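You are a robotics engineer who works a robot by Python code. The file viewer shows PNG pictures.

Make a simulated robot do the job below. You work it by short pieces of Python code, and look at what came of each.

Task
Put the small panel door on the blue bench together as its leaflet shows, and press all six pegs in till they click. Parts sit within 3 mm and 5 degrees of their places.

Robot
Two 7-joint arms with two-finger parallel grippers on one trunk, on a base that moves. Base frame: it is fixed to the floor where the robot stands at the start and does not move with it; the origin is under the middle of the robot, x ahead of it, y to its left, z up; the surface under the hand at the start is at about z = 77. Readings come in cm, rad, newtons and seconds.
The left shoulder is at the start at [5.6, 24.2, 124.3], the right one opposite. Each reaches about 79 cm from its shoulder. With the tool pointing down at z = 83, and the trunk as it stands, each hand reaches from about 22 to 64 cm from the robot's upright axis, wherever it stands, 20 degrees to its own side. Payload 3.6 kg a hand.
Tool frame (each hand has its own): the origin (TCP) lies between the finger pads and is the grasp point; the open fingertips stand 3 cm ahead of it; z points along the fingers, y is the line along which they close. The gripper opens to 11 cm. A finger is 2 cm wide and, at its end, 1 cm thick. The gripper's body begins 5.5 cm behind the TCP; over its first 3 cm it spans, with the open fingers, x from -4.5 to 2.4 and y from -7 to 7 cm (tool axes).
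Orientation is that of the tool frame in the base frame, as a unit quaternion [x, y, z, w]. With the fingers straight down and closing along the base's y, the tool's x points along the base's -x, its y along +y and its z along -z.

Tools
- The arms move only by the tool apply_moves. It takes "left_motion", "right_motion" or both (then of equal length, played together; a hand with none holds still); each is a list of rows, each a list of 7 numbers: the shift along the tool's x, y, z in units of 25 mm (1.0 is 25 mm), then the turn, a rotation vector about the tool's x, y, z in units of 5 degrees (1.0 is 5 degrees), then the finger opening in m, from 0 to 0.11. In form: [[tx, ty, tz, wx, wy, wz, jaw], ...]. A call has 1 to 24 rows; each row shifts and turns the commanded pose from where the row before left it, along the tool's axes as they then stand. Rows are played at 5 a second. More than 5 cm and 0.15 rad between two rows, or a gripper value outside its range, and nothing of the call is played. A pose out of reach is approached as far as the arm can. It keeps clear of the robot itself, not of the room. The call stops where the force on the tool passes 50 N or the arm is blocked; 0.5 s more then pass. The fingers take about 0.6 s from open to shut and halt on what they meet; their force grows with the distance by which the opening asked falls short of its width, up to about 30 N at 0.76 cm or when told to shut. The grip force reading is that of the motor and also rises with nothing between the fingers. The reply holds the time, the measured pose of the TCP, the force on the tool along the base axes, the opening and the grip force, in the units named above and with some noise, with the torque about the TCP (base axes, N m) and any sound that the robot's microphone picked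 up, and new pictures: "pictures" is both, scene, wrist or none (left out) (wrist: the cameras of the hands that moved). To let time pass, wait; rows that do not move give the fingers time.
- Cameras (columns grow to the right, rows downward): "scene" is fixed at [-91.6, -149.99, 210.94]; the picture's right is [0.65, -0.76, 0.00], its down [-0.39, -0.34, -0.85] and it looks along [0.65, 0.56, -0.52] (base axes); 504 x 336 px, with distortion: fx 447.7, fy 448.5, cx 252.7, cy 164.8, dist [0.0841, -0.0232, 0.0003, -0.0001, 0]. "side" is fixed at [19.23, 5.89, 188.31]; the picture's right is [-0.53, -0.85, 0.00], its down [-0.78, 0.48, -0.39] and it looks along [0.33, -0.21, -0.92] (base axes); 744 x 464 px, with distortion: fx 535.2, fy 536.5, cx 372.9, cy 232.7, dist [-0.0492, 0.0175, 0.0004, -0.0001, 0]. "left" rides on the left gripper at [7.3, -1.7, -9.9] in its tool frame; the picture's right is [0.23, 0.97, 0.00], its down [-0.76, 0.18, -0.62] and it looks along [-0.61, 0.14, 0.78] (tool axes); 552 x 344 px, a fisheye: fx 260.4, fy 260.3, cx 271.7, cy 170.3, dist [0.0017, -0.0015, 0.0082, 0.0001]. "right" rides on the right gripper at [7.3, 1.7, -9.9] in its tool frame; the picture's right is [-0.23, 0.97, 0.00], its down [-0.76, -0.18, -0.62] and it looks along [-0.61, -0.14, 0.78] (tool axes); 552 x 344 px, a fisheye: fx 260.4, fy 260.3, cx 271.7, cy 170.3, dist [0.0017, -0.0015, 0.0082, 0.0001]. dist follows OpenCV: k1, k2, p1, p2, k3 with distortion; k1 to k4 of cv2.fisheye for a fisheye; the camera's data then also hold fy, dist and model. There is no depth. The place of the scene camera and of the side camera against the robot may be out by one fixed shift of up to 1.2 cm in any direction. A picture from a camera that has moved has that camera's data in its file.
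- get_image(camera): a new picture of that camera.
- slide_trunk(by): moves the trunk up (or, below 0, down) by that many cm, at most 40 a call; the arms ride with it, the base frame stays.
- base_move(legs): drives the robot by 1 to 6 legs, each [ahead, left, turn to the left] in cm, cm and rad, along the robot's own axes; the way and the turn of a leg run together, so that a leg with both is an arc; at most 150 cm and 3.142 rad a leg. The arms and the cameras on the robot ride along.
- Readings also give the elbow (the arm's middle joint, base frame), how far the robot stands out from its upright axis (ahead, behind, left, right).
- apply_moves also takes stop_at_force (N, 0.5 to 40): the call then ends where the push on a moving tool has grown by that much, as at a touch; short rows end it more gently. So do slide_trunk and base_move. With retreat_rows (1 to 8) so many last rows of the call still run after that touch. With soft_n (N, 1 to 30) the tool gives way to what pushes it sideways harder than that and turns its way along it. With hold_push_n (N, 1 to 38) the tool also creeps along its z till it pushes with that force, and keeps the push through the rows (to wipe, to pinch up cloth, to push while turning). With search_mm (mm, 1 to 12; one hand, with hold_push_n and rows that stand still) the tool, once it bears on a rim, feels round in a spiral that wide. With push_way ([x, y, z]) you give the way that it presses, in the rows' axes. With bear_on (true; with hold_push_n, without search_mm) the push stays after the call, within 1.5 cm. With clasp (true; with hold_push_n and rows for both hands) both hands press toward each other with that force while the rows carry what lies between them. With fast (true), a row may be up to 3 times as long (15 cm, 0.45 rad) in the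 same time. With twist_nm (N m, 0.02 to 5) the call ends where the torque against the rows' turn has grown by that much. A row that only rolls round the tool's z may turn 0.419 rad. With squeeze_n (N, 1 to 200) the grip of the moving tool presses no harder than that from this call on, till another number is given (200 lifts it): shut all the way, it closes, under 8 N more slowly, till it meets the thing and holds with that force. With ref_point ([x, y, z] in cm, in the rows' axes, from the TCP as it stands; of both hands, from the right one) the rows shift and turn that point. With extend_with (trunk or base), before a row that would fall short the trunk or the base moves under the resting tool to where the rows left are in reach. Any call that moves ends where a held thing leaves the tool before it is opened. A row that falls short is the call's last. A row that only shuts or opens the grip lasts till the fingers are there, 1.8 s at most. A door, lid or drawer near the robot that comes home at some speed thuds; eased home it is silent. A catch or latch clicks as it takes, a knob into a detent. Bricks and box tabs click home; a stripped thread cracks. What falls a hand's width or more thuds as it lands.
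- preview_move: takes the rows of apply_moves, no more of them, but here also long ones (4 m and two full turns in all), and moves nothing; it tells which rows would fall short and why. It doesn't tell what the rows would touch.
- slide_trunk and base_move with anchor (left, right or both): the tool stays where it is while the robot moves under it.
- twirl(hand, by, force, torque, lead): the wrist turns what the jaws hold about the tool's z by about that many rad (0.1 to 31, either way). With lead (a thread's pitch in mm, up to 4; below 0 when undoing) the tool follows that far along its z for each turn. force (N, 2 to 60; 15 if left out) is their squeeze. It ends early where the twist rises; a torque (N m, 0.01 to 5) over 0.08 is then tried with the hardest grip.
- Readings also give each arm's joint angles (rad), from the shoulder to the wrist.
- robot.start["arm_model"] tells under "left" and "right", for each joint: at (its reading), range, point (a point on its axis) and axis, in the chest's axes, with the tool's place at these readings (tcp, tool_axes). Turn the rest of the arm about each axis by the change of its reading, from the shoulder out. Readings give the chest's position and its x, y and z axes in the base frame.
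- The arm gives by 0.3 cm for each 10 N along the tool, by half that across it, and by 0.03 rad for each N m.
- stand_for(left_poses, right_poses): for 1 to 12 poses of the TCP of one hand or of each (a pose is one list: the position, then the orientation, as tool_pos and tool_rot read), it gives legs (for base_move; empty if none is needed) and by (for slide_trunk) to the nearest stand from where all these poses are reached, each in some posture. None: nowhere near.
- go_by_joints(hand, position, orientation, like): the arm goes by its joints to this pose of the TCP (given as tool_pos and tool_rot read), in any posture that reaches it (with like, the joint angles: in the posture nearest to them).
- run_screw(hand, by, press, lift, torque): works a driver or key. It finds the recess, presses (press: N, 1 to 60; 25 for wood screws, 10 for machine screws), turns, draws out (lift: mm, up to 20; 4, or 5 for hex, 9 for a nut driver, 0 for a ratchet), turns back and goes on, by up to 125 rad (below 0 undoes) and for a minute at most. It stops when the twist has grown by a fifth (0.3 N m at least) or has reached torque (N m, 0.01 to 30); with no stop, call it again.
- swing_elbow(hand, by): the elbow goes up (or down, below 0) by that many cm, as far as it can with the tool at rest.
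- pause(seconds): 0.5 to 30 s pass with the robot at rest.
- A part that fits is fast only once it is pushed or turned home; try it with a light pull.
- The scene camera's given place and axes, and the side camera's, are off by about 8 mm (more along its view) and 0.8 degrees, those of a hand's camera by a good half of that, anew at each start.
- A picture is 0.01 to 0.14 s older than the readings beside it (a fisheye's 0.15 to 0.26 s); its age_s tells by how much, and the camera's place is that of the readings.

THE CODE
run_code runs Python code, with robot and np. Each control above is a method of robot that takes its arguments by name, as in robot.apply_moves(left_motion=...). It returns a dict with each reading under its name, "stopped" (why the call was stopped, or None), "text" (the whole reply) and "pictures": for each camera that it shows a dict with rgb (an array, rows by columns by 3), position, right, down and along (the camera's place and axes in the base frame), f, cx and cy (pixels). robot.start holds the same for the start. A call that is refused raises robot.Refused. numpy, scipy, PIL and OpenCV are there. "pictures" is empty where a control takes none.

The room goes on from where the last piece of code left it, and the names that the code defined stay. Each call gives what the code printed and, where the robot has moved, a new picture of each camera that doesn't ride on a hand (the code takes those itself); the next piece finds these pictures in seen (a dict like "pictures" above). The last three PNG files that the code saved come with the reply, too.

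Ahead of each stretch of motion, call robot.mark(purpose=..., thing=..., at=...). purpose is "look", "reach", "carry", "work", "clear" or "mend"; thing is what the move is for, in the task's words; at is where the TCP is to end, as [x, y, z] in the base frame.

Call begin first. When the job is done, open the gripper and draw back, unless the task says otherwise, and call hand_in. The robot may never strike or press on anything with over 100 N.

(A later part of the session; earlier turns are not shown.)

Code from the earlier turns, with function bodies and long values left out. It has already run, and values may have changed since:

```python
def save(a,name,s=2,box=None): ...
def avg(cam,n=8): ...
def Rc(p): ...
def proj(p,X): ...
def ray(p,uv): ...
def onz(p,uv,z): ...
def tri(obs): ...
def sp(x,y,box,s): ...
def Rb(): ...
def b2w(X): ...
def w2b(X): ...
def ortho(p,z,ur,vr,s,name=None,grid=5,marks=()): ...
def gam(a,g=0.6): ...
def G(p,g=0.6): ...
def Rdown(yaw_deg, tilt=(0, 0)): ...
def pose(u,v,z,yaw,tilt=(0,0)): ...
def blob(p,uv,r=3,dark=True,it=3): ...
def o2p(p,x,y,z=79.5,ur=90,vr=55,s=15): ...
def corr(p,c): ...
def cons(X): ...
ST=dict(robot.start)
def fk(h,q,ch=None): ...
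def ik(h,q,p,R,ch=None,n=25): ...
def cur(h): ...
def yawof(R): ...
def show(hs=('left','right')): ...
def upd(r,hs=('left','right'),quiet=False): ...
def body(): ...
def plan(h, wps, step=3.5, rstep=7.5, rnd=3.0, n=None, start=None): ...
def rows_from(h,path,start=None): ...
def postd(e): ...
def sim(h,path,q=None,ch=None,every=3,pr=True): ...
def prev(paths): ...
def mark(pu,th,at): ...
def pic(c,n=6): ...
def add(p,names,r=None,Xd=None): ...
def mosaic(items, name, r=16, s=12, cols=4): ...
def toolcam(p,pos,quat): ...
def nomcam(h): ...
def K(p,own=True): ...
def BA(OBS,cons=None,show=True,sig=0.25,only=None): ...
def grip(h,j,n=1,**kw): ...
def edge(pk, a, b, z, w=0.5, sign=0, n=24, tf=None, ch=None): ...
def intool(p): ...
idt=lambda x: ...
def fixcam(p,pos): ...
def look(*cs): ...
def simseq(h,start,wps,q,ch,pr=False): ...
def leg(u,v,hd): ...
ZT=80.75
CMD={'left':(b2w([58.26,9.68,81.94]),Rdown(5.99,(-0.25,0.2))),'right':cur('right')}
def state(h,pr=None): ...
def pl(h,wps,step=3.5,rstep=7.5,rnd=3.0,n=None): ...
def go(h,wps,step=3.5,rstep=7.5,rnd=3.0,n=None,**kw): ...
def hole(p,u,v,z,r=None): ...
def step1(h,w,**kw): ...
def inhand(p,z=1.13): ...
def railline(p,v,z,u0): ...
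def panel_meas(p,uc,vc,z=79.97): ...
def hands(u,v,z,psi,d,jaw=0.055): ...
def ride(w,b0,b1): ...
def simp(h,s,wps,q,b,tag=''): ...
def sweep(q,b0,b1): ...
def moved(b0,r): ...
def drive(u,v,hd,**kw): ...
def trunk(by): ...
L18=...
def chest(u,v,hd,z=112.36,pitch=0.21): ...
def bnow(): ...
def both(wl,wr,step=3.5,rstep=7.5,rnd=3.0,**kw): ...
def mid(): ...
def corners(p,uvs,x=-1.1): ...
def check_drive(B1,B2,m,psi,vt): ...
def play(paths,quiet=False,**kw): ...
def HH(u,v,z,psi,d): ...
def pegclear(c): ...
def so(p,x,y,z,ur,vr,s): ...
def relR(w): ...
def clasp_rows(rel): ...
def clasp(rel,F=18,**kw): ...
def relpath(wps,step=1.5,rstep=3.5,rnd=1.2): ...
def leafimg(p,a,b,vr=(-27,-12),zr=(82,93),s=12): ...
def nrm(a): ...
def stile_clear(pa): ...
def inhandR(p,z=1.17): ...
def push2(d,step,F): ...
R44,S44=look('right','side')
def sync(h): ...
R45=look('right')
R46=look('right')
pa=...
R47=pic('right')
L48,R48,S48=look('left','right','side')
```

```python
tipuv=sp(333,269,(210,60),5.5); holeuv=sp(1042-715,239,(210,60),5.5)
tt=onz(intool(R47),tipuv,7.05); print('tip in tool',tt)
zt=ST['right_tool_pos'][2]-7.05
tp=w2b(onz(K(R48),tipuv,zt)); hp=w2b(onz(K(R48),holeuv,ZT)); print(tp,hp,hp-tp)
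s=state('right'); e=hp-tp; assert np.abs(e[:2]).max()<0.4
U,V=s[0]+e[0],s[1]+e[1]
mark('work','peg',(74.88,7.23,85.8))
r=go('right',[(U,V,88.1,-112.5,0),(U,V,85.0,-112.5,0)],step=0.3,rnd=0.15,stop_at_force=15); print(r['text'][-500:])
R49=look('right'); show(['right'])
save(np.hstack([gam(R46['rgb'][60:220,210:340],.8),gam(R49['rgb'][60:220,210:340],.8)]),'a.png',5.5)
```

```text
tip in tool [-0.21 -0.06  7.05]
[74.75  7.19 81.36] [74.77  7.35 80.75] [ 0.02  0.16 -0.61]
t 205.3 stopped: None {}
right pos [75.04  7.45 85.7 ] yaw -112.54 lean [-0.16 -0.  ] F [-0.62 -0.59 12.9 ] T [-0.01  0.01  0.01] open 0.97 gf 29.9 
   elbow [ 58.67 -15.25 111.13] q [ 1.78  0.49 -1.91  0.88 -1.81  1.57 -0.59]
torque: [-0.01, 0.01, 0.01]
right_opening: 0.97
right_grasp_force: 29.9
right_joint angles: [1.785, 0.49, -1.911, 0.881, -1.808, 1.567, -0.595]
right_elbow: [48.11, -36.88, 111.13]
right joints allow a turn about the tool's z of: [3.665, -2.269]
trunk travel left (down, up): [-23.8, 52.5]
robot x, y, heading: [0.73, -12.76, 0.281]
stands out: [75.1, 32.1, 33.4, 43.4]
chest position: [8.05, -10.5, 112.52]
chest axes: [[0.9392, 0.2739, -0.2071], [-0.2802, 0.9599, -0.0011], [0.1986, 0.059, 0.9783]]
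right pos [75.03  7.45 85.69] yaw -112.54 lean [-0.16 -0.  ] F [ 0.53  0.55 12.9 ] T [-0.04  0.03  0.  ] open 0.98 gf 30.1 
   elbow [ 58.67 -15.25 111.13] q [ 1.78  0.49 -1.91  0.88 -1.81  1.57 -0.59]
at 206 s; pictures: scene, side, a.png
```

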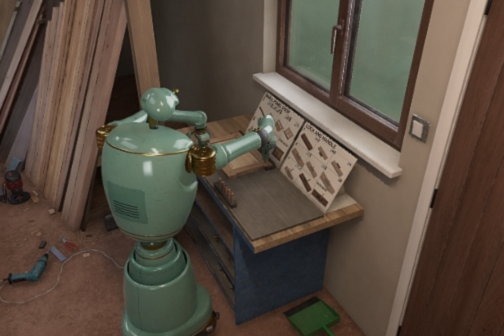

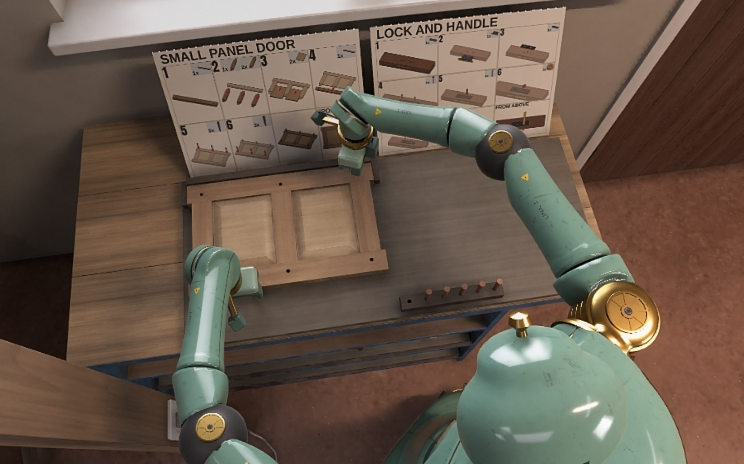

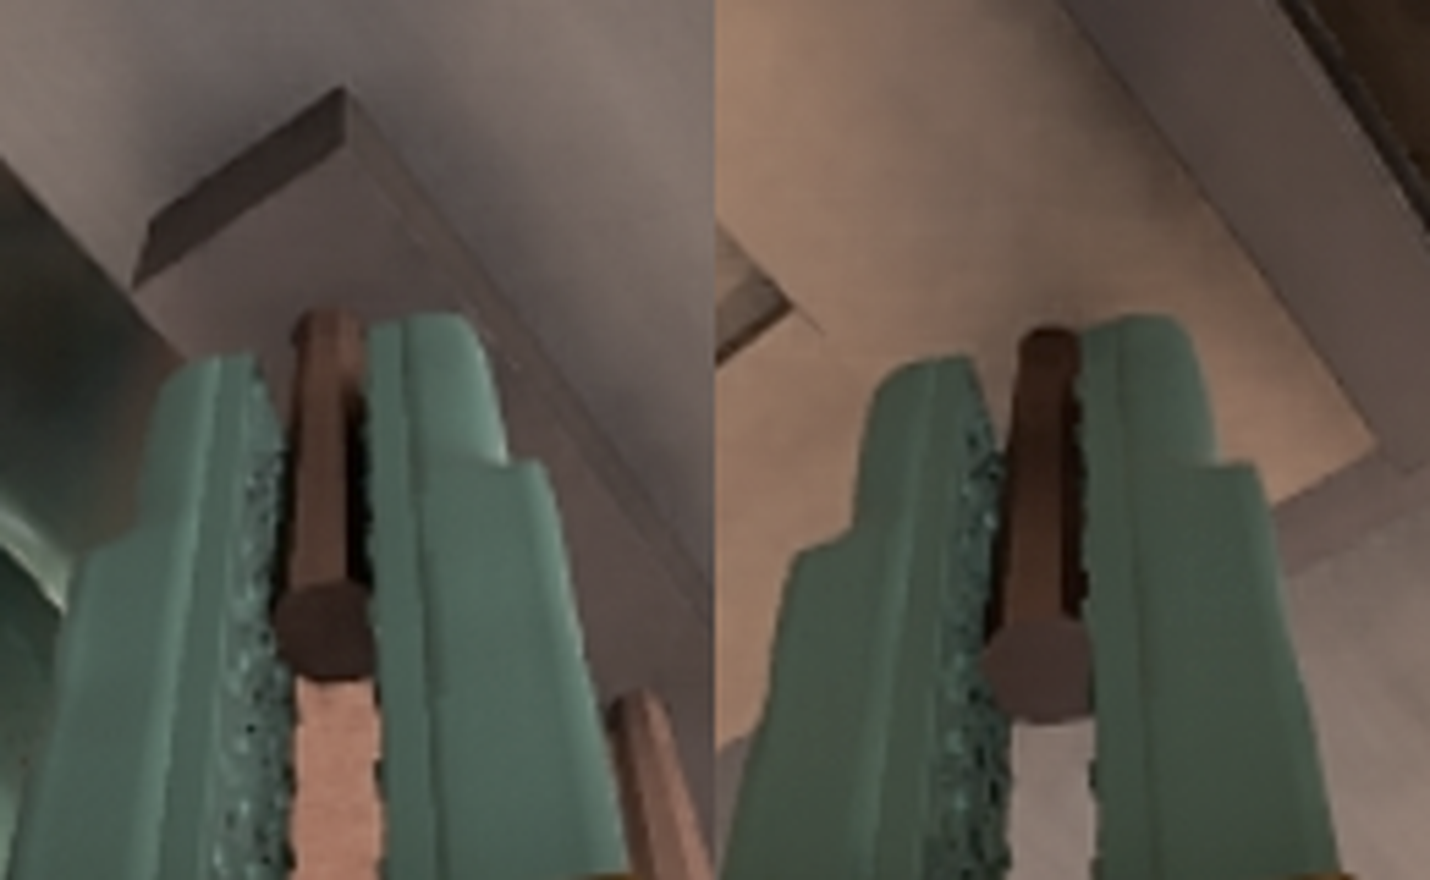

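```python
k=intool(R49); uv=sp(1040-715,668,(210,60),5.5); rr=ray(k,uv)[0]; t0=onz(intool(R46),sp(326,630,(210,60),5.5),-0.23); print(t0,k['position']+rr*(t0[0]-k['position'][0])/rr[0])
U0,V0=74.8,7.2
pa=np.array([[U,V,85.6,-112.5,0,0,0],[U,V,85.6,-112.5,0.022,0,0],[U,V,86.6,-112.5,0.022,0,0],[U0,V0,88.6,-112.5,0.022,0,0],[U0,V0,90.0,-112.5,0.022,0,0],[U0,V0,90.4,-112.5,0.022,0,0],[U0,V0,90.4,-112.5,0.0,0,0]])
play({'right':pa})
R50,S50=look('right','side')
save(gam(R50['rgb'][60:220,210:340],.8),'a.png',5.5); save(gam(S50['rgb'],.8),'b.png',14,(320,125,400,195))
```

```text
[-0.08 -0.06 -0.23] [-0.08 -0.07 -0.71]
t 208.0 stopped: None {}
right pos [74.82  7.32 90.53] yaw -112.54 lean [0.16 0.  ] F [-0.07 -0.35  0.1 ] T [-0.03  0.01 -0.02] open 0.0 gf 23.5 
   elbow [ 58.9  -16.4  114.31] q [ 1.89  0.52 -1.93  0.95 -1.81  1.66 -0.61]
at 209 s; pictures: scene, side, a.png, b.png
```

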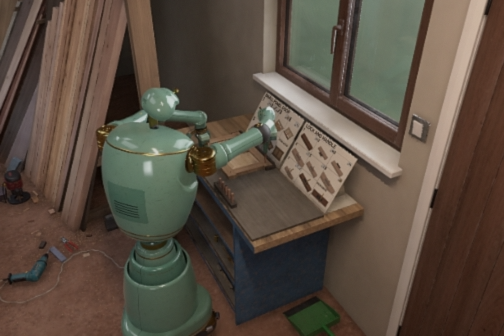

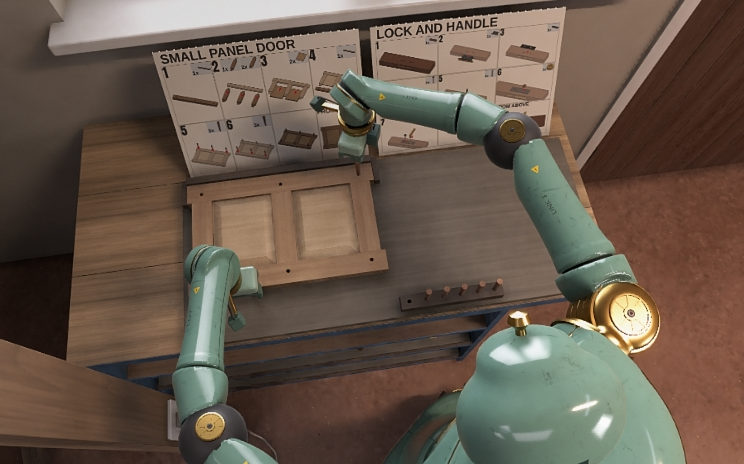

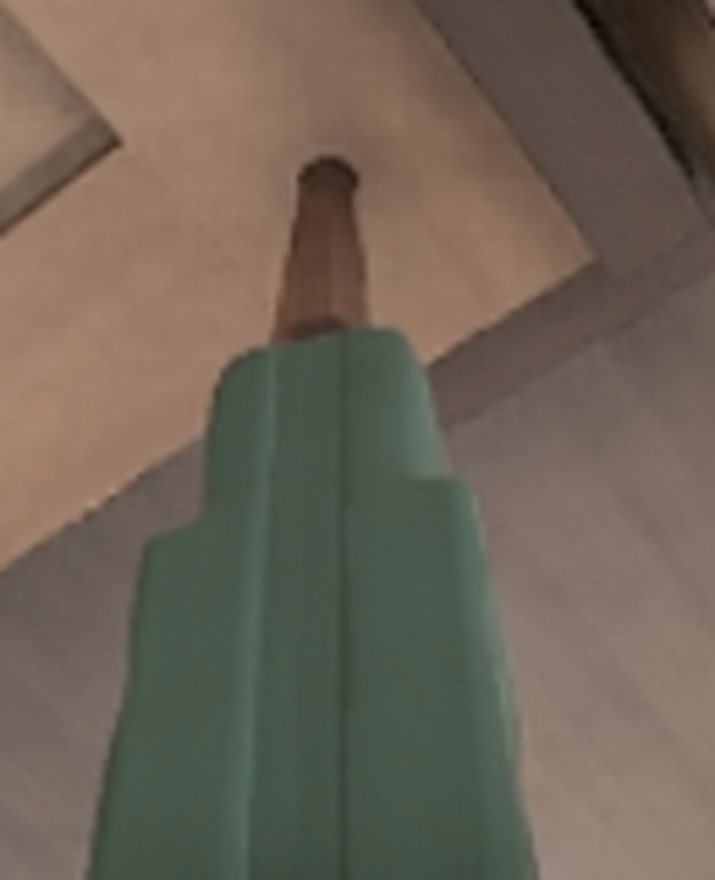

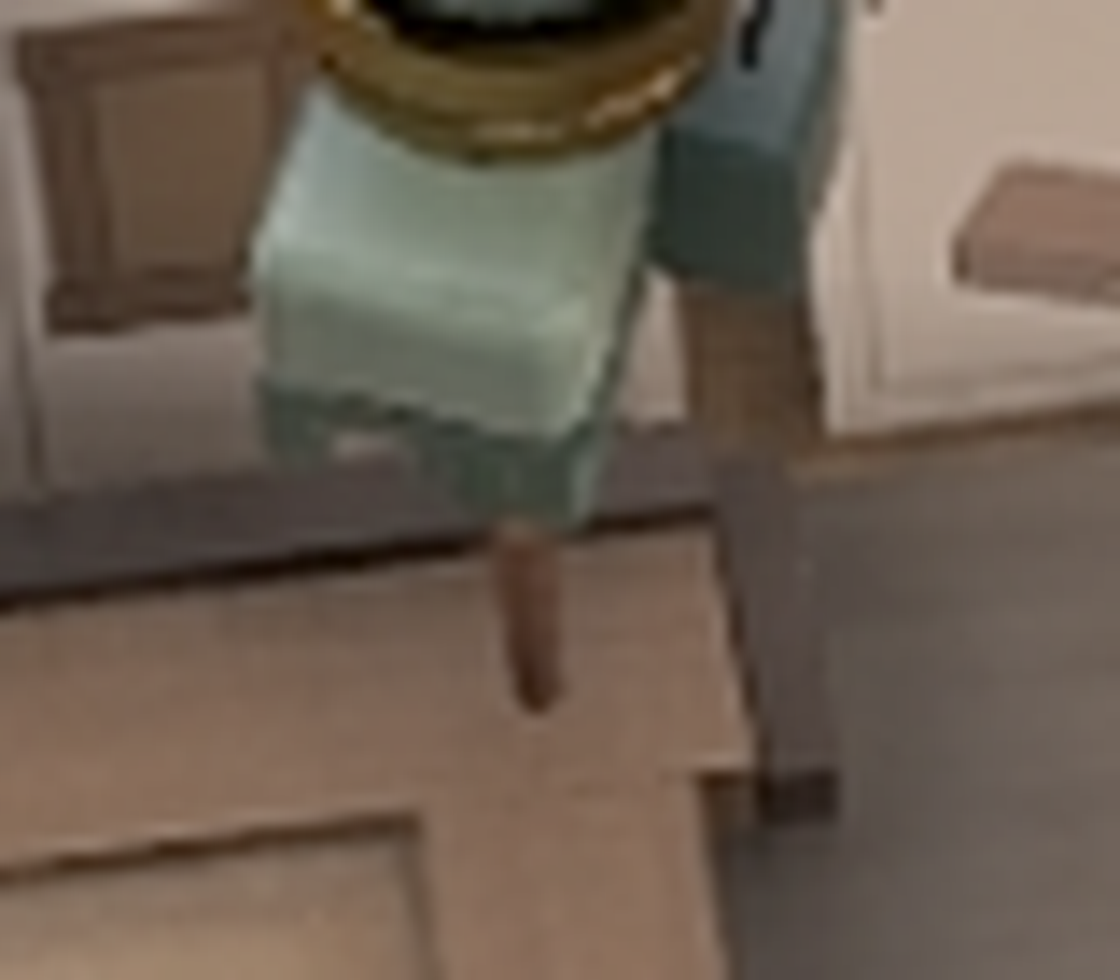

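```python
r=go('right',[(U0,V0+.05,87.8,-112.5,0)],step=0.25,stop_at_force=32); print(r['text'][-300:])
```

```text
t 211.5 stopped: None {'heard': 'snap'}
right pos [74.82  7.26 89.01] yaw -112.54 lean [0.4  0.41] F [-0.09 -2.86 24.2 ] T [-0.09  0.04  0.02] open 0.0 gf 23.8 
   elbow [ 58.75 -16.29 113.09] q [ 1.85  0.52 -1.92  0.94 -1.82  1.62 -0.59]
 the tool's z of: [3.665, -2.269]
trunk travel left (down, up): [-23.8, 52.5]
robot x, y, heading: [0.73, -12.77, 0.281]
stands out: [74.8, 32.1, 33.4, 44.2]
chest position: [7.99, -10.39, 112.49]
chest axes: [[0.9394, 0.2738, -0.2061], [-0.2801, 0.96, -0.0012], [0.1975, 0.0589, 0.9785]]
heard: snap
at 211 s; pictures: scene, side
```

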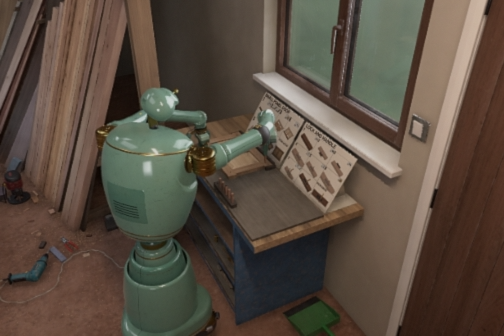

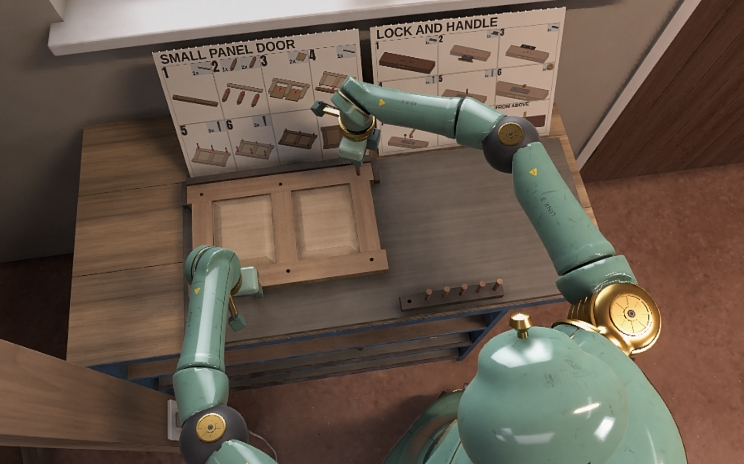

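```python
PEG=[np.array([43.9,0.92-3.6*i,86.0]) for i in range(6)]
Bn=bnow(); B6=(11,-4.5,-12,Bn[3]); B7=(6.5,-8.5,5,Bn[3]); PY=-67.5
wl=ride([45,-16,91,PY,0.025,0,0],B6,Bn); wr=ride([40,-41,93,-160,0.025,0,0],B6,Bn); print(np.array(wl),np.array(wr))
q=simp('left',state('left'),[wl],np.array(ST['left_joint angles']),Bn); simp('right',state('right'),[wr],np.array(ST['right_joint angles']),Bn); print(sweep(q,Bn,B6))
s=[45,-16,91,PY,0]
for w in [(43.9,-17,87),(74.9,42.8,87),(43.9,-13.5,87),(74.9,25,87)]: q=simp('left',s,[(*w,PY,0)],q,B6); s=(*w,PY,0)
s=ride([*s,0,0],B6,B7); print(s)
for w in [(43.9,-9.9,87),(54,42.8,87),(43.9,-6.3,87),(54,25,87),(43.9,-2.7,87),(54,7.3,87)]: q=simp('left',s,[(*w,PY,0)],q,B7); s=(*w,PY,0)
p2=pl('right',[(U0,V0,91.5,-112.5,0.0),wr],step=3.3,rnd=1.5)
p1=pl('left',[(49.3,35.5,82.7,0,0.07,0,-5),(47.5,32,87,-3,0.06,0,-4),wl],step=3.3,rnd=1.2); n=max(len(p1),len(p2))
p2=pl('right',[(U0,V0,91.5,-112.5,0.0),wr],step=3.3,rnd=1.5,n=n); print(len(p1),n)
print(robot.preview_move(left_motion=rows_from('left',p1,CMD['left']),right_motion=rows_from('right',p2,CMD['right']))['text'])
```

```text
[ 36.02   8.2   91.   -16.33   0.03   0.     0.  ] [  52.36  -11.37   93.   -108.83    0.03    0.      0.  ]
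 left [ 36.02   8.2   91.   -16.33] q [ 2.07  0.04 -1.89  1.94  2.15 -1.41  1.25] err 0.00 el [ 22.03  31.37 120.25] post 21
 right [  52.36  -11.37   93.   -108.83] q [ 2.16  1.3  -1.99  2.4  -2.09  1.76 -0.03] err 0.01 el [ 54.87 -40.04 115.08] post 77
25.20748327930385
 left [ 43.9 -17.   87.  -67.5] q [ 1.99 -0.03 -1.94  1.91  2.04 -1.36  1.29] err 0.01 el [ 54.29   7.42 117.57] post 51
 left [ 74.9  42.8  87.  -67.5] q [ 1.88  1.09 -2.02  0.92  2.29 -1.57 -0.72] err 0.00 el [ 46.86  39.73 112.52] post 16
 left [ 43.9 -13.5  87.  -67.5] q [ 2.01  0.07 -1.97  2.03  1.99 -1.34  1.32] err 0.00 el [ 55.02  10.34 118.08] post 16
 left [ 74.9  25.   87.  -67.5] q [ 1.91  0.97 -1.99  1.33  2.17 -1.53 -0.19] err 0.00 el [ 49.54  36.72 113.59] post 24
[np.float64(58.982908616717246), np.float64(38.39354223269243), np.float64(87.00000000000001), -50.5, 0, np.float64(0.0), np.float64(0.0)]
 left [ 43.9  -9.9  87.  -67.5] q [ 1.97  0.02 -1.94  1.86  2.05 -1.38  0.92] err 0.00 el [ 44.52  16.87 116.99] post 14
 left [ 54.   42.8  87.  -67.5] q [ 1.95  1.16 -2.01  1.46  2.13 -1.55 -0.54] err 0.00 el [ 26.11  45.09 113.43] post 11
 left [ 43.9  -6.3  87.  -67.5] q [ 1.98  0.13 -1.96  1.96  2.02 -1.38  0.9 ] err 0.01 el [ 44.22  20.37 117.25] post 11
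 left [ 54.   25.   87.  -67.5] q [ 1.97  0.93 -2.02  1.81  2.05 -1.5   0.01] err 0.00 el [ 31.97  41.64 114.71] post 15
 left [ 43.9  -2.7  87.  -67.5] q [ 1.99  0.24 -1.98  2.04  1.98 -1.38  0.88] err 0.00 el [ 43.53  23.93 117.34] post 15
 left [ 54.    7.3  87.  -67.5] q [ 1.94  0.49 -1.97  1.8   2.06 -1.45  0.42] err 0.01 el [ 40.93  31.28 115.58] post 26
13 13
every row is in reach
at 211 s; pictures: scene, side
```

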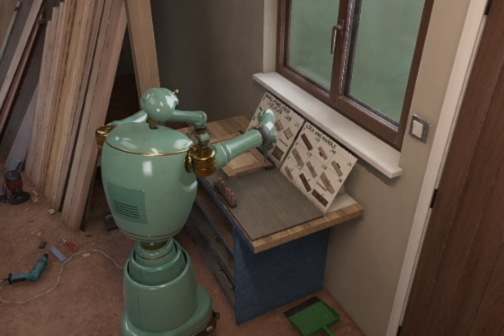

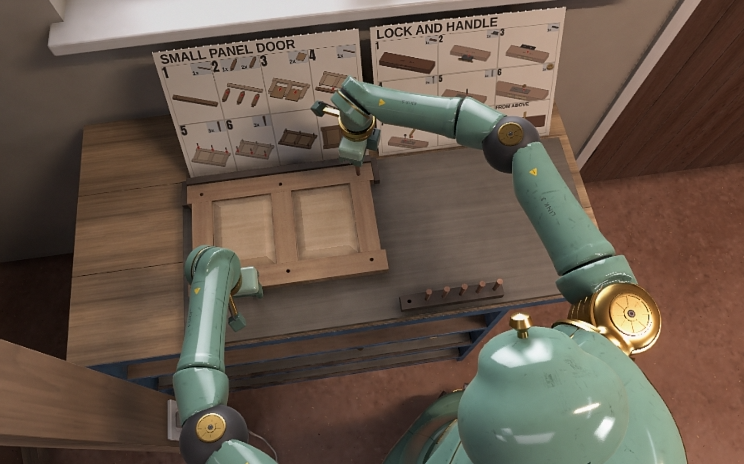

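```python
wr=ride([45,-43,93,-160,0.025,0,0],B6,Bn)
p2=pl('right',[(U0,V0,92,-112.5,0.0),wr],step=3.3,rnd=1.5,n=n)
mark('clear','peg',wr)
play({'left':p1,'right':p2})
mark('reach','peg',(43.9,-17.08,86.9))
drive(*B6[:3])
L51,R51,S51=look('left','right','side')
for h in CMD: CMD[h]=cur(h)
print(hole(S51,54,42.8,80.64),hole(S51,54,25,80.64),hole(S51,74.9,42.8,80.64),hole(S51,74.9,25,80.64))
ortho(G(K(L51),.8),86,(40,48),(-20,-8),80,'b.png',grid=1,marks=[p[:2] for p in PEG]); save(gam(L51['rgb'],.8),'c.png',2)
```

```text
t 215.1 stopped: None {}
left pos [36.23  8.28 90.88] yaw -16.36 lean [-0.35  0.09] F [-0.07 -0.35  0.1 ] T [-0.02  0.   -0.03] open 2.6 gf 0.1 
   elbow [ 22.52  31.24 120.44] q [ 2.08  0.04 -1.9   1.94  2.15 -1.4   1.25]
right pos [57.17 -8.74 93.03] yaw -108.94 lean [-0.08 -0.08] F [-0.3  0.2  0.1] T [-0.06 -0.01  0.  ] open 2.42 gf 0.1 
   elbow [ 56.75 -37.31 115.8 ] q [ 2.15  1.2  -1.99  2.2  -2.04  1.72 -0.12]
t 218.0 stopped: None {}
left pos [ 45.41 -16.    90.82] yaw -67.91 lean [-0.08  0.41] F [-0.22  0.01 -0.1 ] T [-0.03  0.02  0.01] open 2.6 gf 0.0 
   elbow [ 54.72   9.43 120.31] q [ 2.08  0.04 -1.9   1.94  2.15 -1.4   1.25]
right pos [ 45.19 -42.97  93.17] yaw -160.31 lean [-0.15  0.07] F [-0.06 -0.89  0.6 ] T [-0.01 -0.    0.04] open 2.42 gf 0.1 
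   elbow [ 22.27 -60.61 115.99] q [ 2.15  1.2  -1.99  2.2  -2.04  1.72 -0.12]
left cmd-meas [-0.26  0.21  0.13] [-0.4   0.08  0.1 ]
right cmd-meas [-0.19  0.18 -0.22] [-0.12 -0.11 -0.  ]
base [11.15 -4.28] hd -12.2 chest [ 18.47  -6.01 112.52] pitch 0.209 [51.1, 31.7, 30.4, 59.3] [-23.9, 52.4]
[54.08 42.82 80.64] [54.06 25.06 80.64] [74.89 42.8  80.64] [74.88 25.   80.64]
at 219 s; pictures: scene, side, b.png, c.png
```

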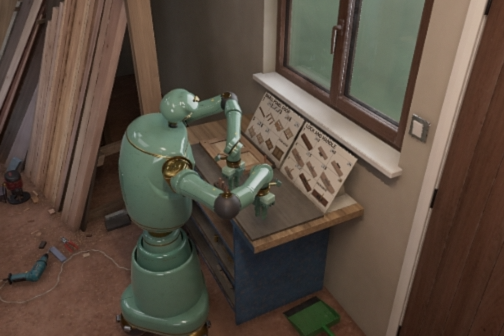

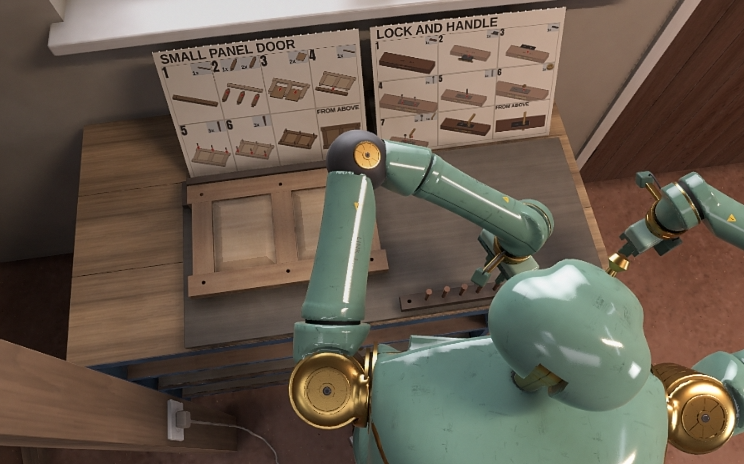

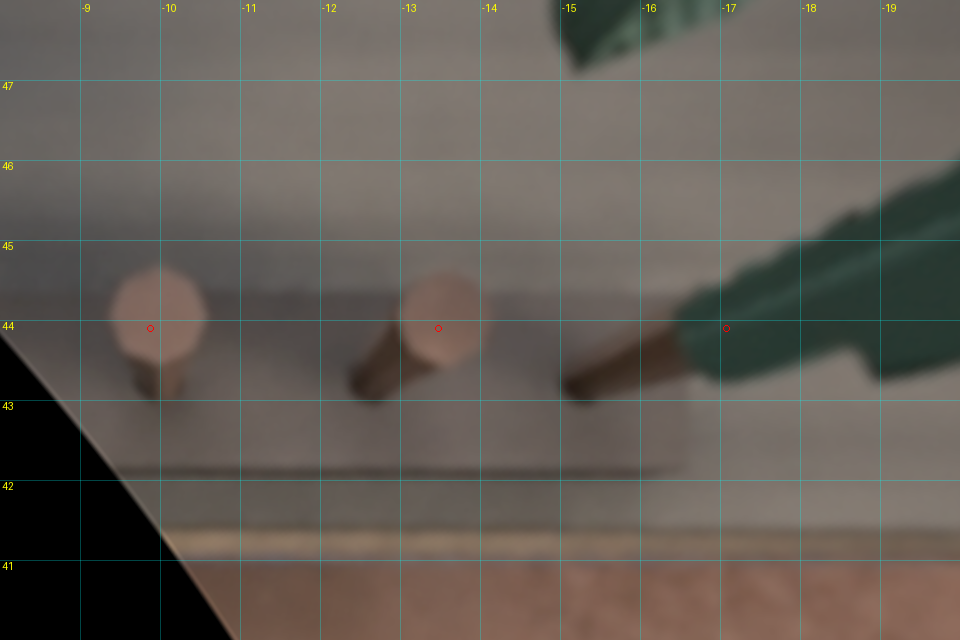

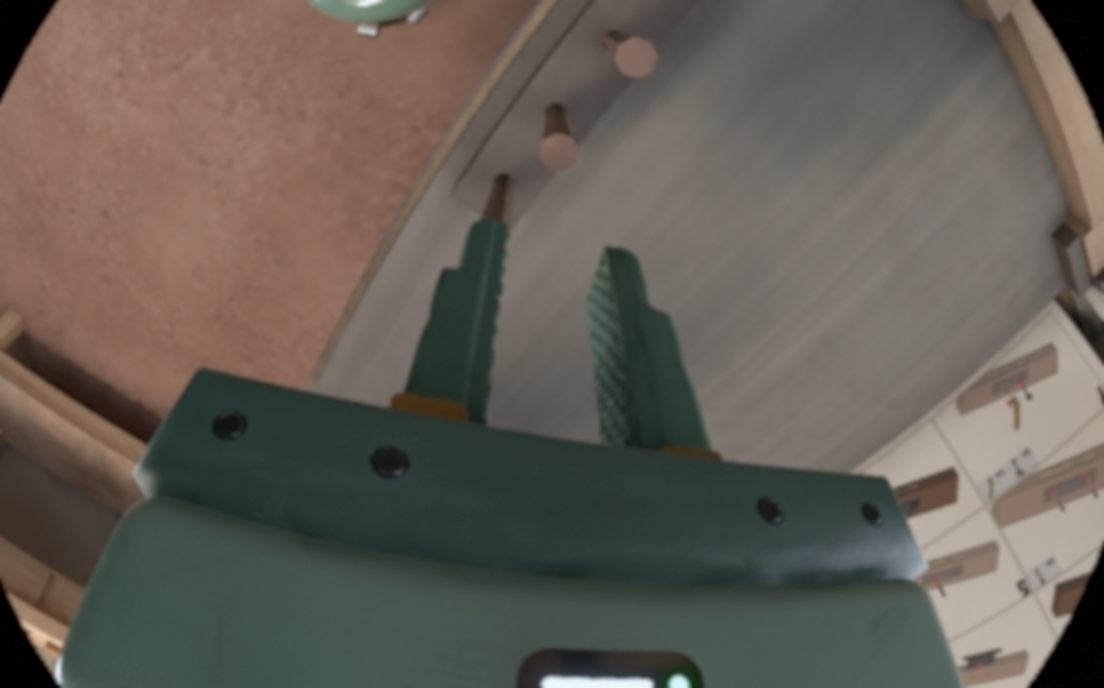

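```python
PEG=[np.array([43.97,0.88-3.6*i,86.0]) for i in range(6)]
def pick(i,via=()):
    u,v,_=PEG[i]; mark('reach','peg',(u,v,86.5))
    r=go('left',list(via)+[(u,v,90.3,PY,0.025),(u,v,86.5,PY,0.025)],step=3.8 if via else 2,rnd=1.0)
    assert not r['stopped'] and abs(ST['left_contact_force'][2])<3
    grip('left',0.0); assert 0.8<ST['left_opening']<1.25
    p=pic('left',3); fixcam(p,ST['left_tool_pos']); return p,ST['left_tool_pos'][2]
def carry(i,H,zg,via):
    u,v,_=PEG[i]; mark('carry','peg',(*H,zg+2.8))
    r=go('left',[(u,v,90.6,PY,0)]+[(*w,90.8,PY,0) for w in via]+[(*H,90.8,PY,0),(*H,zg+2.8,PY,0)],step=3.8,rnd=1.1)
    assert not r['stopped']; return look('left','side')
BX=(215,60,345,220)
def crop(p): return gam(p['rgb'][BX[1]:BX[3],BX[0]:BX[2]],.7)
La,zg=pick(5)
Lb,Sb=carry(5,(74.88,42.8),zg,[(48.5,-15)])
save(np.hstack([crop(La),crop(Lb)]),'a.png',5.5); save(gam(Sb['rgb'],.8),'b.png',12,(160,140,240,215))
print((proj(intool(Lb),[0,0,zg-78.7])-BX[:2]+.5)*5.5+[715,0])
```

```text
t 220.0 stopped: None {}
left pos [ 43.99 -17.07  86.53] yaw -67.42 lean [ 0.13 -0.3 ] F [-1.34 -0.68 -0.3 ] T [ 0.02  0.03 -0.01] open 2.6 gf 0.1 
   elbow [ 54.51   7.13 117.39] q [ 1.99 -0.03 -1.96  1.92  2.01 -1.33  1.31]
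t 220.6 stopped: None {'left_mean force': [-0.04, 0.11, 0.23], 'right_mean force': [-0.08, 0.29, -0.07]}
left pos [ 43.98 -17.07  86.57] yaw -67.42 lean [ 0.13 -0.3 ] F [ 0.22 -0.01 -0.1 ] T [-0.01 -0.    0.05] open 1.04 gf 30.2 
   elbow [ 54.51   7.13 117.39] q [ 1.99 -0.03 -1.96  1.92  2.02 -1.33  1.31]
t 226.1 stopped: None {}
left pos [74.61 42.86 89.35] yaw -67.42 lean [0. 0.] F [0.5  0.86 1.  ] T [ 0.01 -0.01  0.03] open 1.04 gf 29.8 
   elbow [ 46.25  41.1  113.14] q [ 1.9   1.16 -1.93  1.    2.25 -1.66 -0.64]
[1040.61  216.5 ]
at 227 s; pictures: scene, side, a.png, b.png
```

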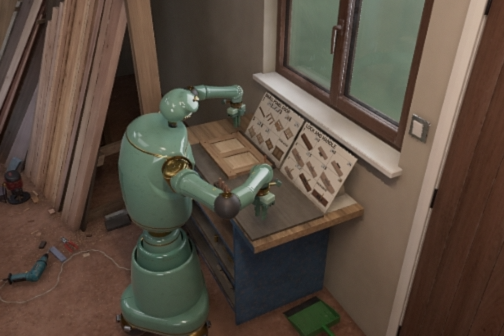

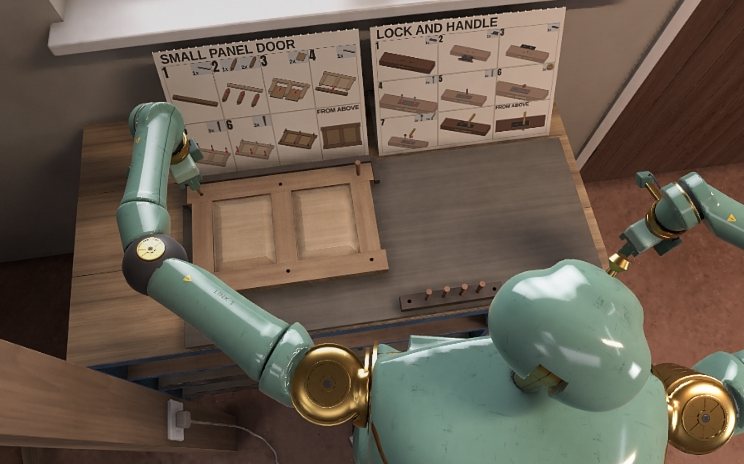

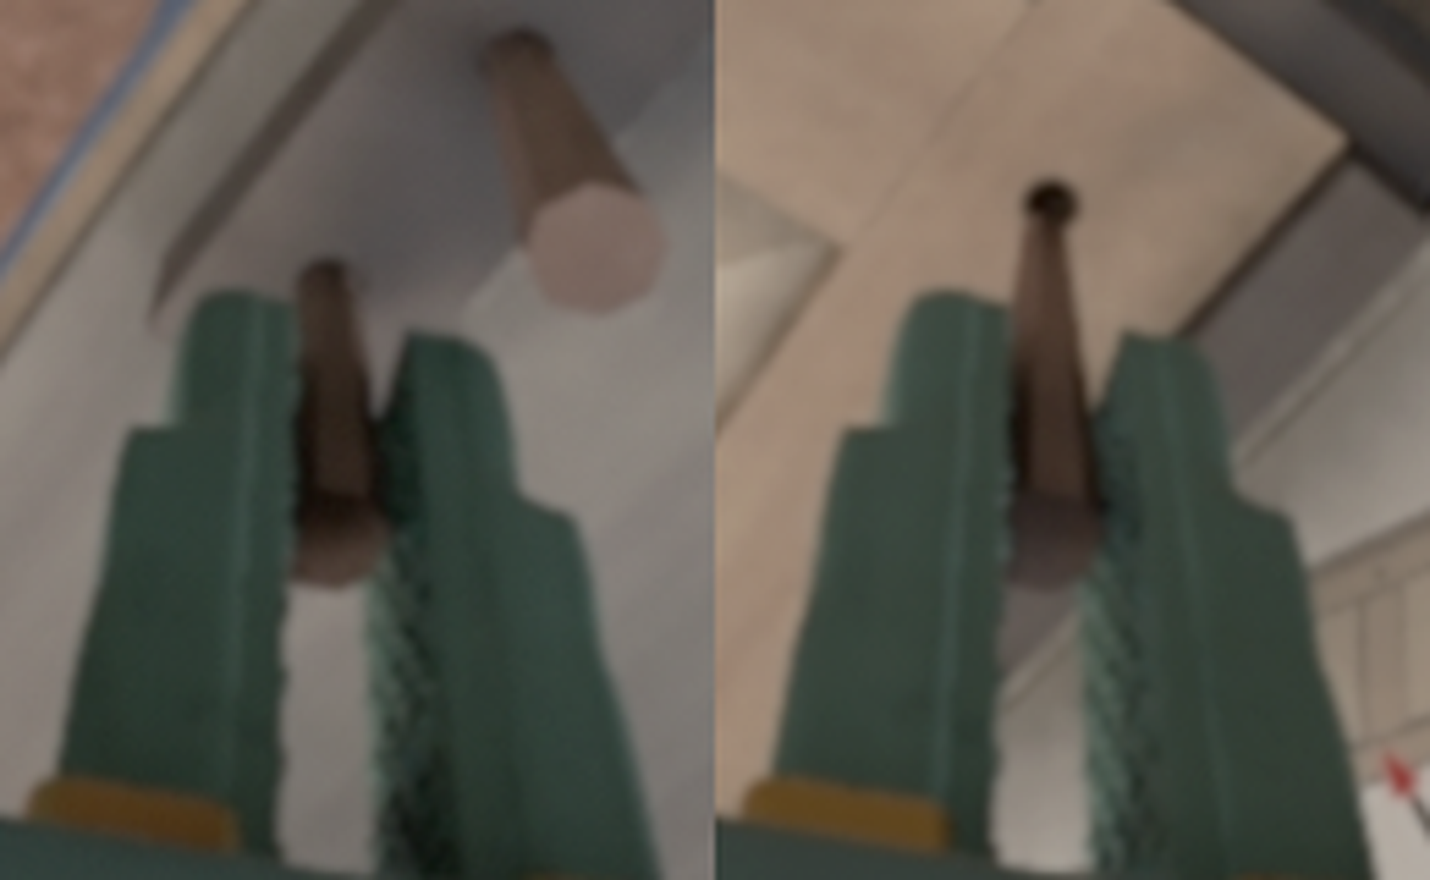

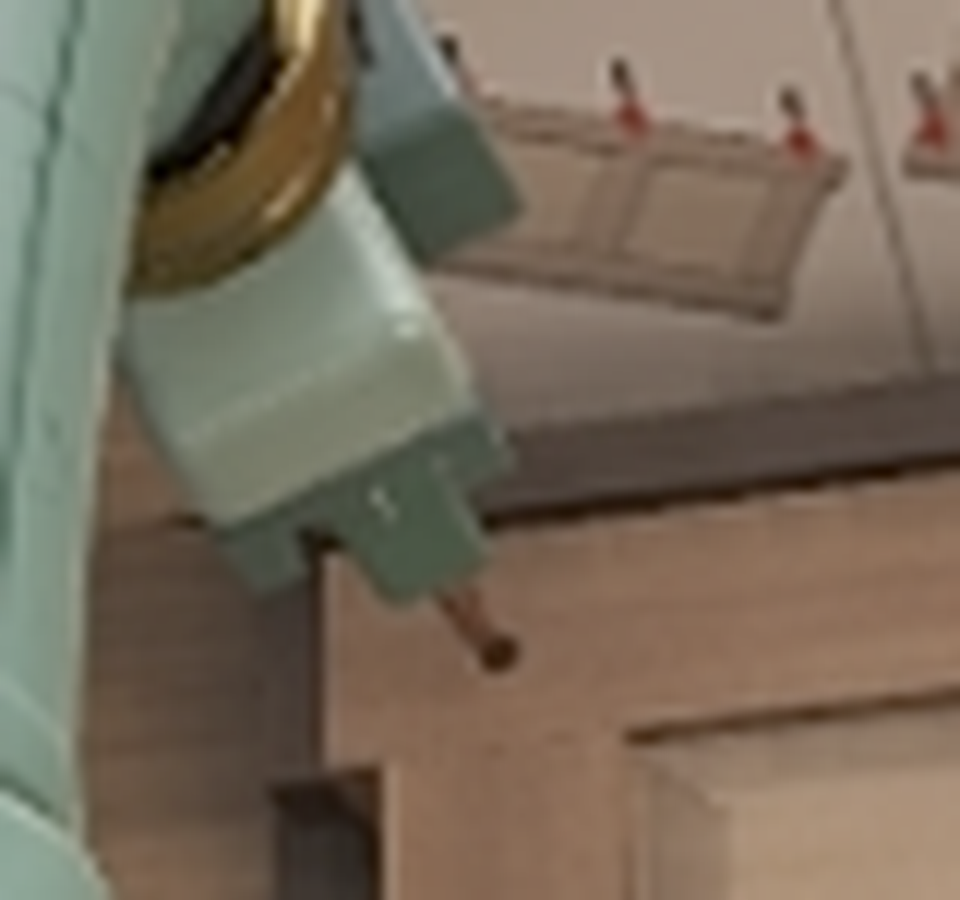

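```python
def seat(p,tip,hol,zg):
    tipuv=sp(tip[0]-715,tip[1],BX,5.5); holeuv=sp(hol[0]-715,hol[1],BX,5.5); m=w2b(ST['left_tool_pos'])
    tp=w2b(onz(K(p),tipuv,m[2]-(zg-78.7))); hp=w2b(onz(K(p),holeuv,ZT)); e=hp-tp; print(tp,hp,e); assert np.abs(e[:2]).max()<0.5
    s=state('left'); U,V=s[0]+e[0],s[1]+e[1]; off=np.array(s[:3])-m; dz=off[2]
    mark('work','peg',(hp[0],hp[1],zg+0.4))
    r=go('left',[(U,V,s[2]-0.4,PY,0),(U,V,zg+0.2+dz,PY,0)],step=0.42,rnd=0.15,stop_at_force=6)
    if ST['left_tool_pos'][2]>zg+0.75: print('NOT IN'); return False
    if r['stopped']: U,V,z=state('left')[:3]
    else: z=zg+0.2+dz
    U0,V0=hp[0]+off[0],hp[1]+off[1]
    mark('work','peg',(hp[0],hp[1],89))
    play({'left':np.array([[U,V,z,PY,0.022,0,0],[U,V,z+0.9,PY,0.022,0,0],[U0,V0,z+2.4,PY,0.022,0,0],[U0,V0,90.3+dz,PY,0.022,0,0],[U0,V0,90.3+dz,PY,0.0,0,0]])},quiet=True)
    assert ST['left_opening']<0.3
    r=go('left',[(U0,V0,87.75+dz,PY,0)],step=0.35,stop_at_force=32)
    return r.get('heard')
print(seat(Lb,(1043,222),(1052,203),zg))
```

```text
[74.71 42.79 81.49] [74.83 42.85 80.75] [ 0.12  0.05 -0.74]
t 228.7 stopped: stopped in row 8 (left hand): the force on the tool changed by as much as was asked; the commanded pose now lies on the row's line, as far along as the tool got {'stopped in row 8 (left hand)': "the force on the tool changed by as much as was asked; the commanded pose now lies on the row's line, as far along as the tool got"}
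left pos [74.78 42.87 87.51] yaw -67.42 lean [-0.04 -0.11] F [-1.22  0.57 -3.7 ] T [-0.01  0.02  0.01] open 1.04 gf 30.8 
   elbow [ 46.37  41.   112.46] q [ 1.85  1.14 -1.92  0.97  2.24 -1.61 -0.67]
NOT IN
False
at 229 s; pictures: scene, side
```

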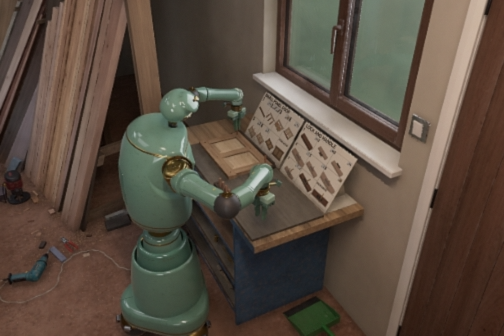

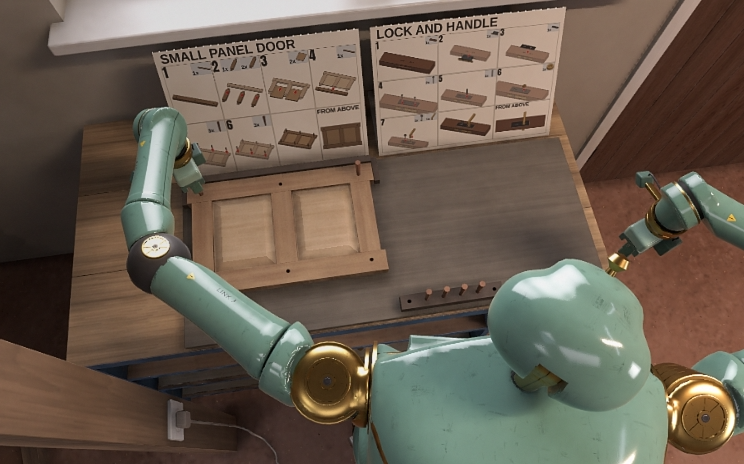

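```python
Lc=pic('left')
s=state('left')
r=go('left',[(s[0],s[1],zg-0.1,PY,0)],step=0.4)
Ld=pic('left')
save(np.hstack([crop(Lc),crop(Ld)]),'a.png',5.5)
def press(U0,V0,dz=0):
    U,V,z=state('left')[:3]; z=max(z,ST['left_tool_pos'][2]+dz-0.1)
    mark('work','peg',(U0,V0,89))
    play({'left':np.array([[U,V,z,PY,0.0,0,0],[U,V,z,PY,0.022,0,0],[U,V,z+0.9,PY,0.022,0,0],[U0,V0,z+2.4,PY,0.022,0,0],[U0,V0,90.5+dz,PY,0.022,0,0],[U0,V0,90.5+dz,PY,0.0,0,0]])},quiet=True)
    assert ST['left_opening']<0.3
    dz=state('left')[2]-ST['left_tool_pos'][2]; print('above',w2b(ST['left_tool_pos']))
    r=go('left',[(U0,V0,87.8+dz,PY,0)],step=0.35,stop_at_force=32)
    return r.get('heard')
if ST['left_tool_pos'][2]<zg+0.75: print(press(74.8,42.85))
```

```text
t 229.9 stopped: None {}
left pos [74.74 42.73 86.99] yaw -67.42 lean [ 0.21 -0.09] F [-1.59  0.42  9.4 ] T [0.01 0.05 0.01] open 1.04 gf 30.1 
   elbow [ 46.57  40.48 112.11] q [ 1.83  1.14 -1.92  0.96  2.24 -1.59 -0.69]
above [74.84 42.75 90.65]
t 234.5 stopped: None {'heard': 'snap'}
left pos [74.86 42.72 89.07] yaw -67.26 lean [0.3  0.13] F [-0.69  1.12 28.3 ] T [0.09 0.04 0.01] open 0.01 gf 23.1 
   elbow [ 46.53  40.82 112.26] q [ 1.85  1.15 -1.88  0.97  2.23 -1.66 -0.65]
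snap
at 234 s; pictures: scene, side, a.png
```

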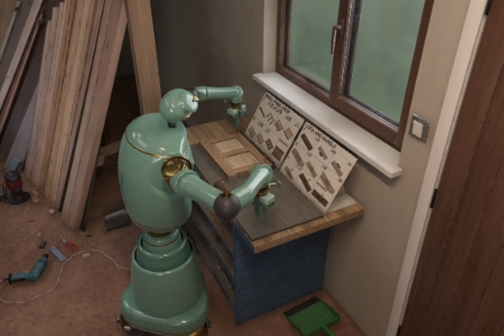

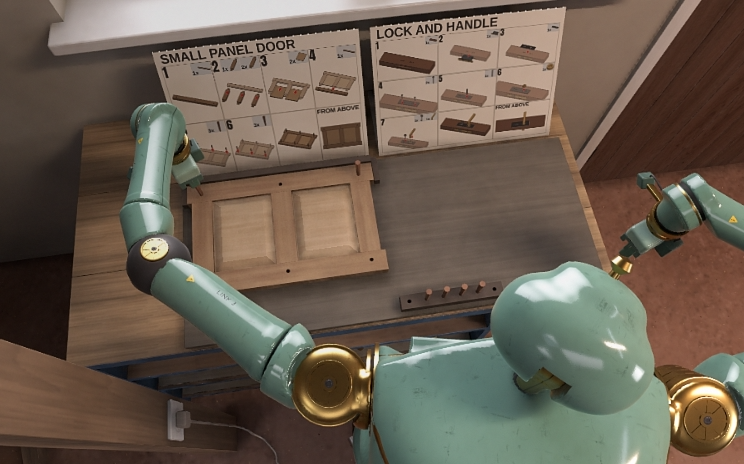

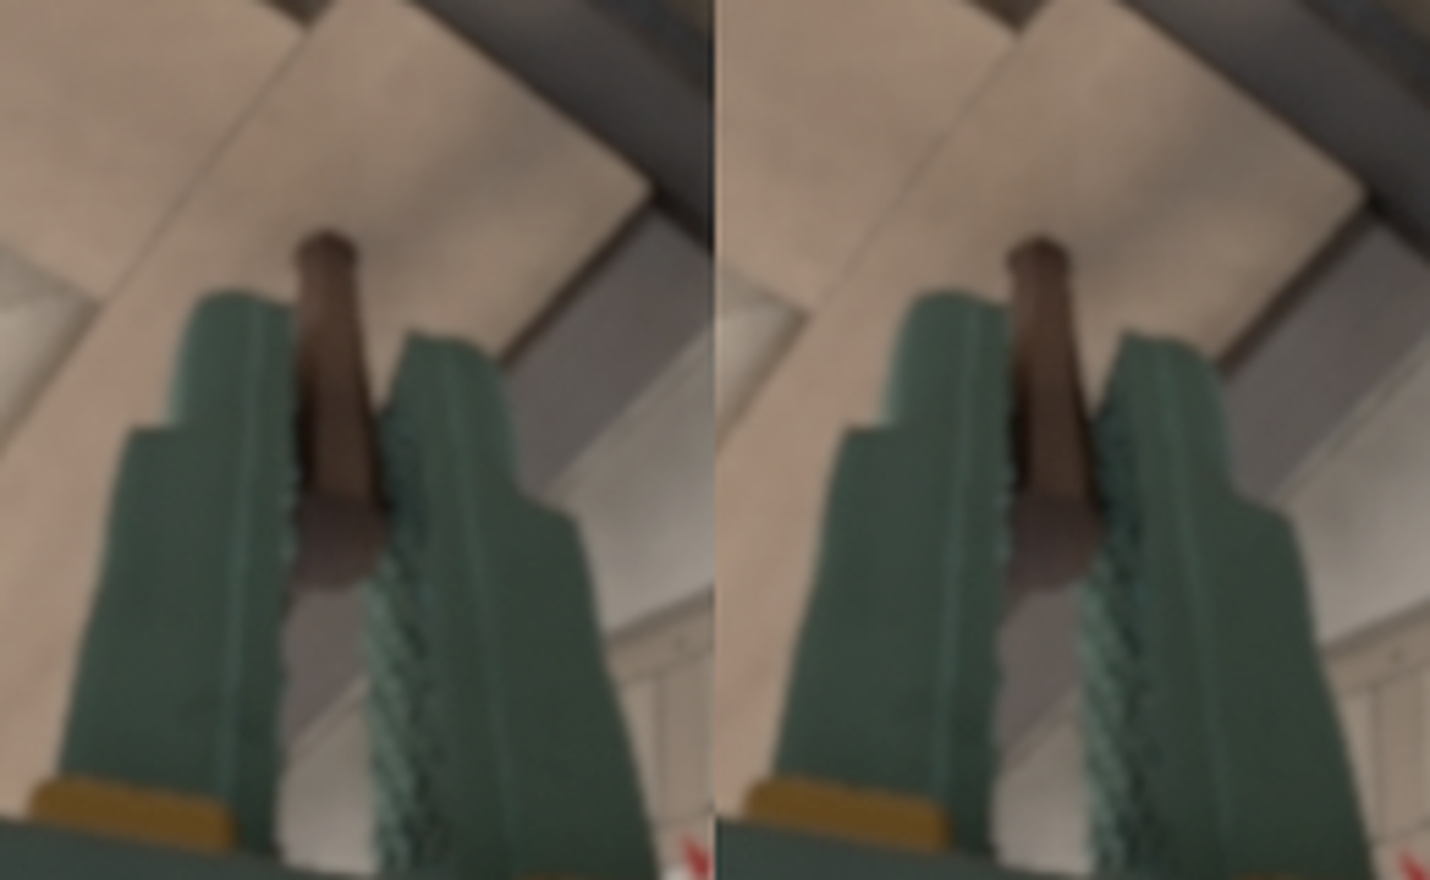

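```python
def seat(p,tip,hol,zg):
    tipuv=sp(tip[0]-715,tip[1],BX,5.5); holeuv=sp(hol[0]-715,hol[1],BX,5.5); m=w2b(ST['left_tool_pos'])
    tp=w2b(onz(K(p),tipuv,m[2]-(zg-78.7))); hp=w2b(onz(K(p),holeuv,ZT)); e=hp-tp; print(tp,hp,e); assert np.abs(e[:2]).max()<0.5
    s=state('left'); U,V=s[0]+e[0],s[1]+e[1]; off=np.array(s[:3])-m; dz=off[2]
    mark('work','peg',(hp[0],hp[1],zg+0.4))
    r=go('left',[(U,V,s[2]-0.4,PY,0),(U,V,zg+dz,PY,0)],step=0.42,rnd=0.15,stop_at_force=15)
    if ST['left_tool_pos'][2]>zg+0.9: print('NOT IN'); return False
    global Ld; Ld=pic('left',3); d=np.abs(Ld['rgb'][150:172,270:283].astype(float)-p['rgb'][150:172,270:283]).mean(); print('head change',d)
    if d>14: print('check'); return False
    return press(hp[0]+off[0],hp[1]+off[1],dz)
def fetch(i,H,via):
    global La,Lb,Sb,zg
    s=state('left')
    La,zg=pick(i,[(s[0],s[1],91.3,s[3],0.0)] if s[2]<90 else [(s[0]*.9+PEG[i][0]*.1,s[1]*.9+PEG[i][1]*.1,s[2],s[3],0.025)])
    Lb,Sb=carry(i,H,zg,via)
    save(np.hstack([crop(La),crop(Lb)]),'a.png',5.5)
fetch(4,(74.88,25.0),[(48.5,-12)])
```

```text
t 239.1 stopped: None {}
left pos [ 44.04 -13.59  86.73] yaw -67.26 lean [ 0.11 -0.04] F [-0.85  0.73  0.2 ] T [ 0.   -0.05  0.01] open 2.53 gf 0.1 
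   elbow [ 55.81  10.5  117.14] q [ 1.97  0.08 -1.94  2.04  1.97 -1.38  1.35]
t 239.8 stopped: None {'left_mean force': [-0.09, 0.25, 0.0], 'right_mean force': [0.15, -0.38, -0.13]}
left pos [ 44.13 -13.73  86.66] yaw -67.26 lean [ 0.11 -0.04] F [-0.   -0.76  0.2 ] T [-0.04  0.04 -0.01] open 0.95 gf 29.8 
   elbow [ 55.83  10.5  117.13] q [ 1.97  0.08 -1.94  2.03  1.97 -1.38  1.35]
t 243.5 stopped: None {}
left pos [74.98 25.03 89.42] yaw -67.26 lean [ 0.11 -0.04] F [-0.04  0.09 -0.6 ] T [-0.01 -0.02  0.01] open 0.94 gf 29.9 
   elbow [ 49.18  37.86 113.32] q [ 1.88  1.01 -1.85  1.37  2.17 -1.66 -0.11]
at 244 s; pictures: scene, side, a.png
```

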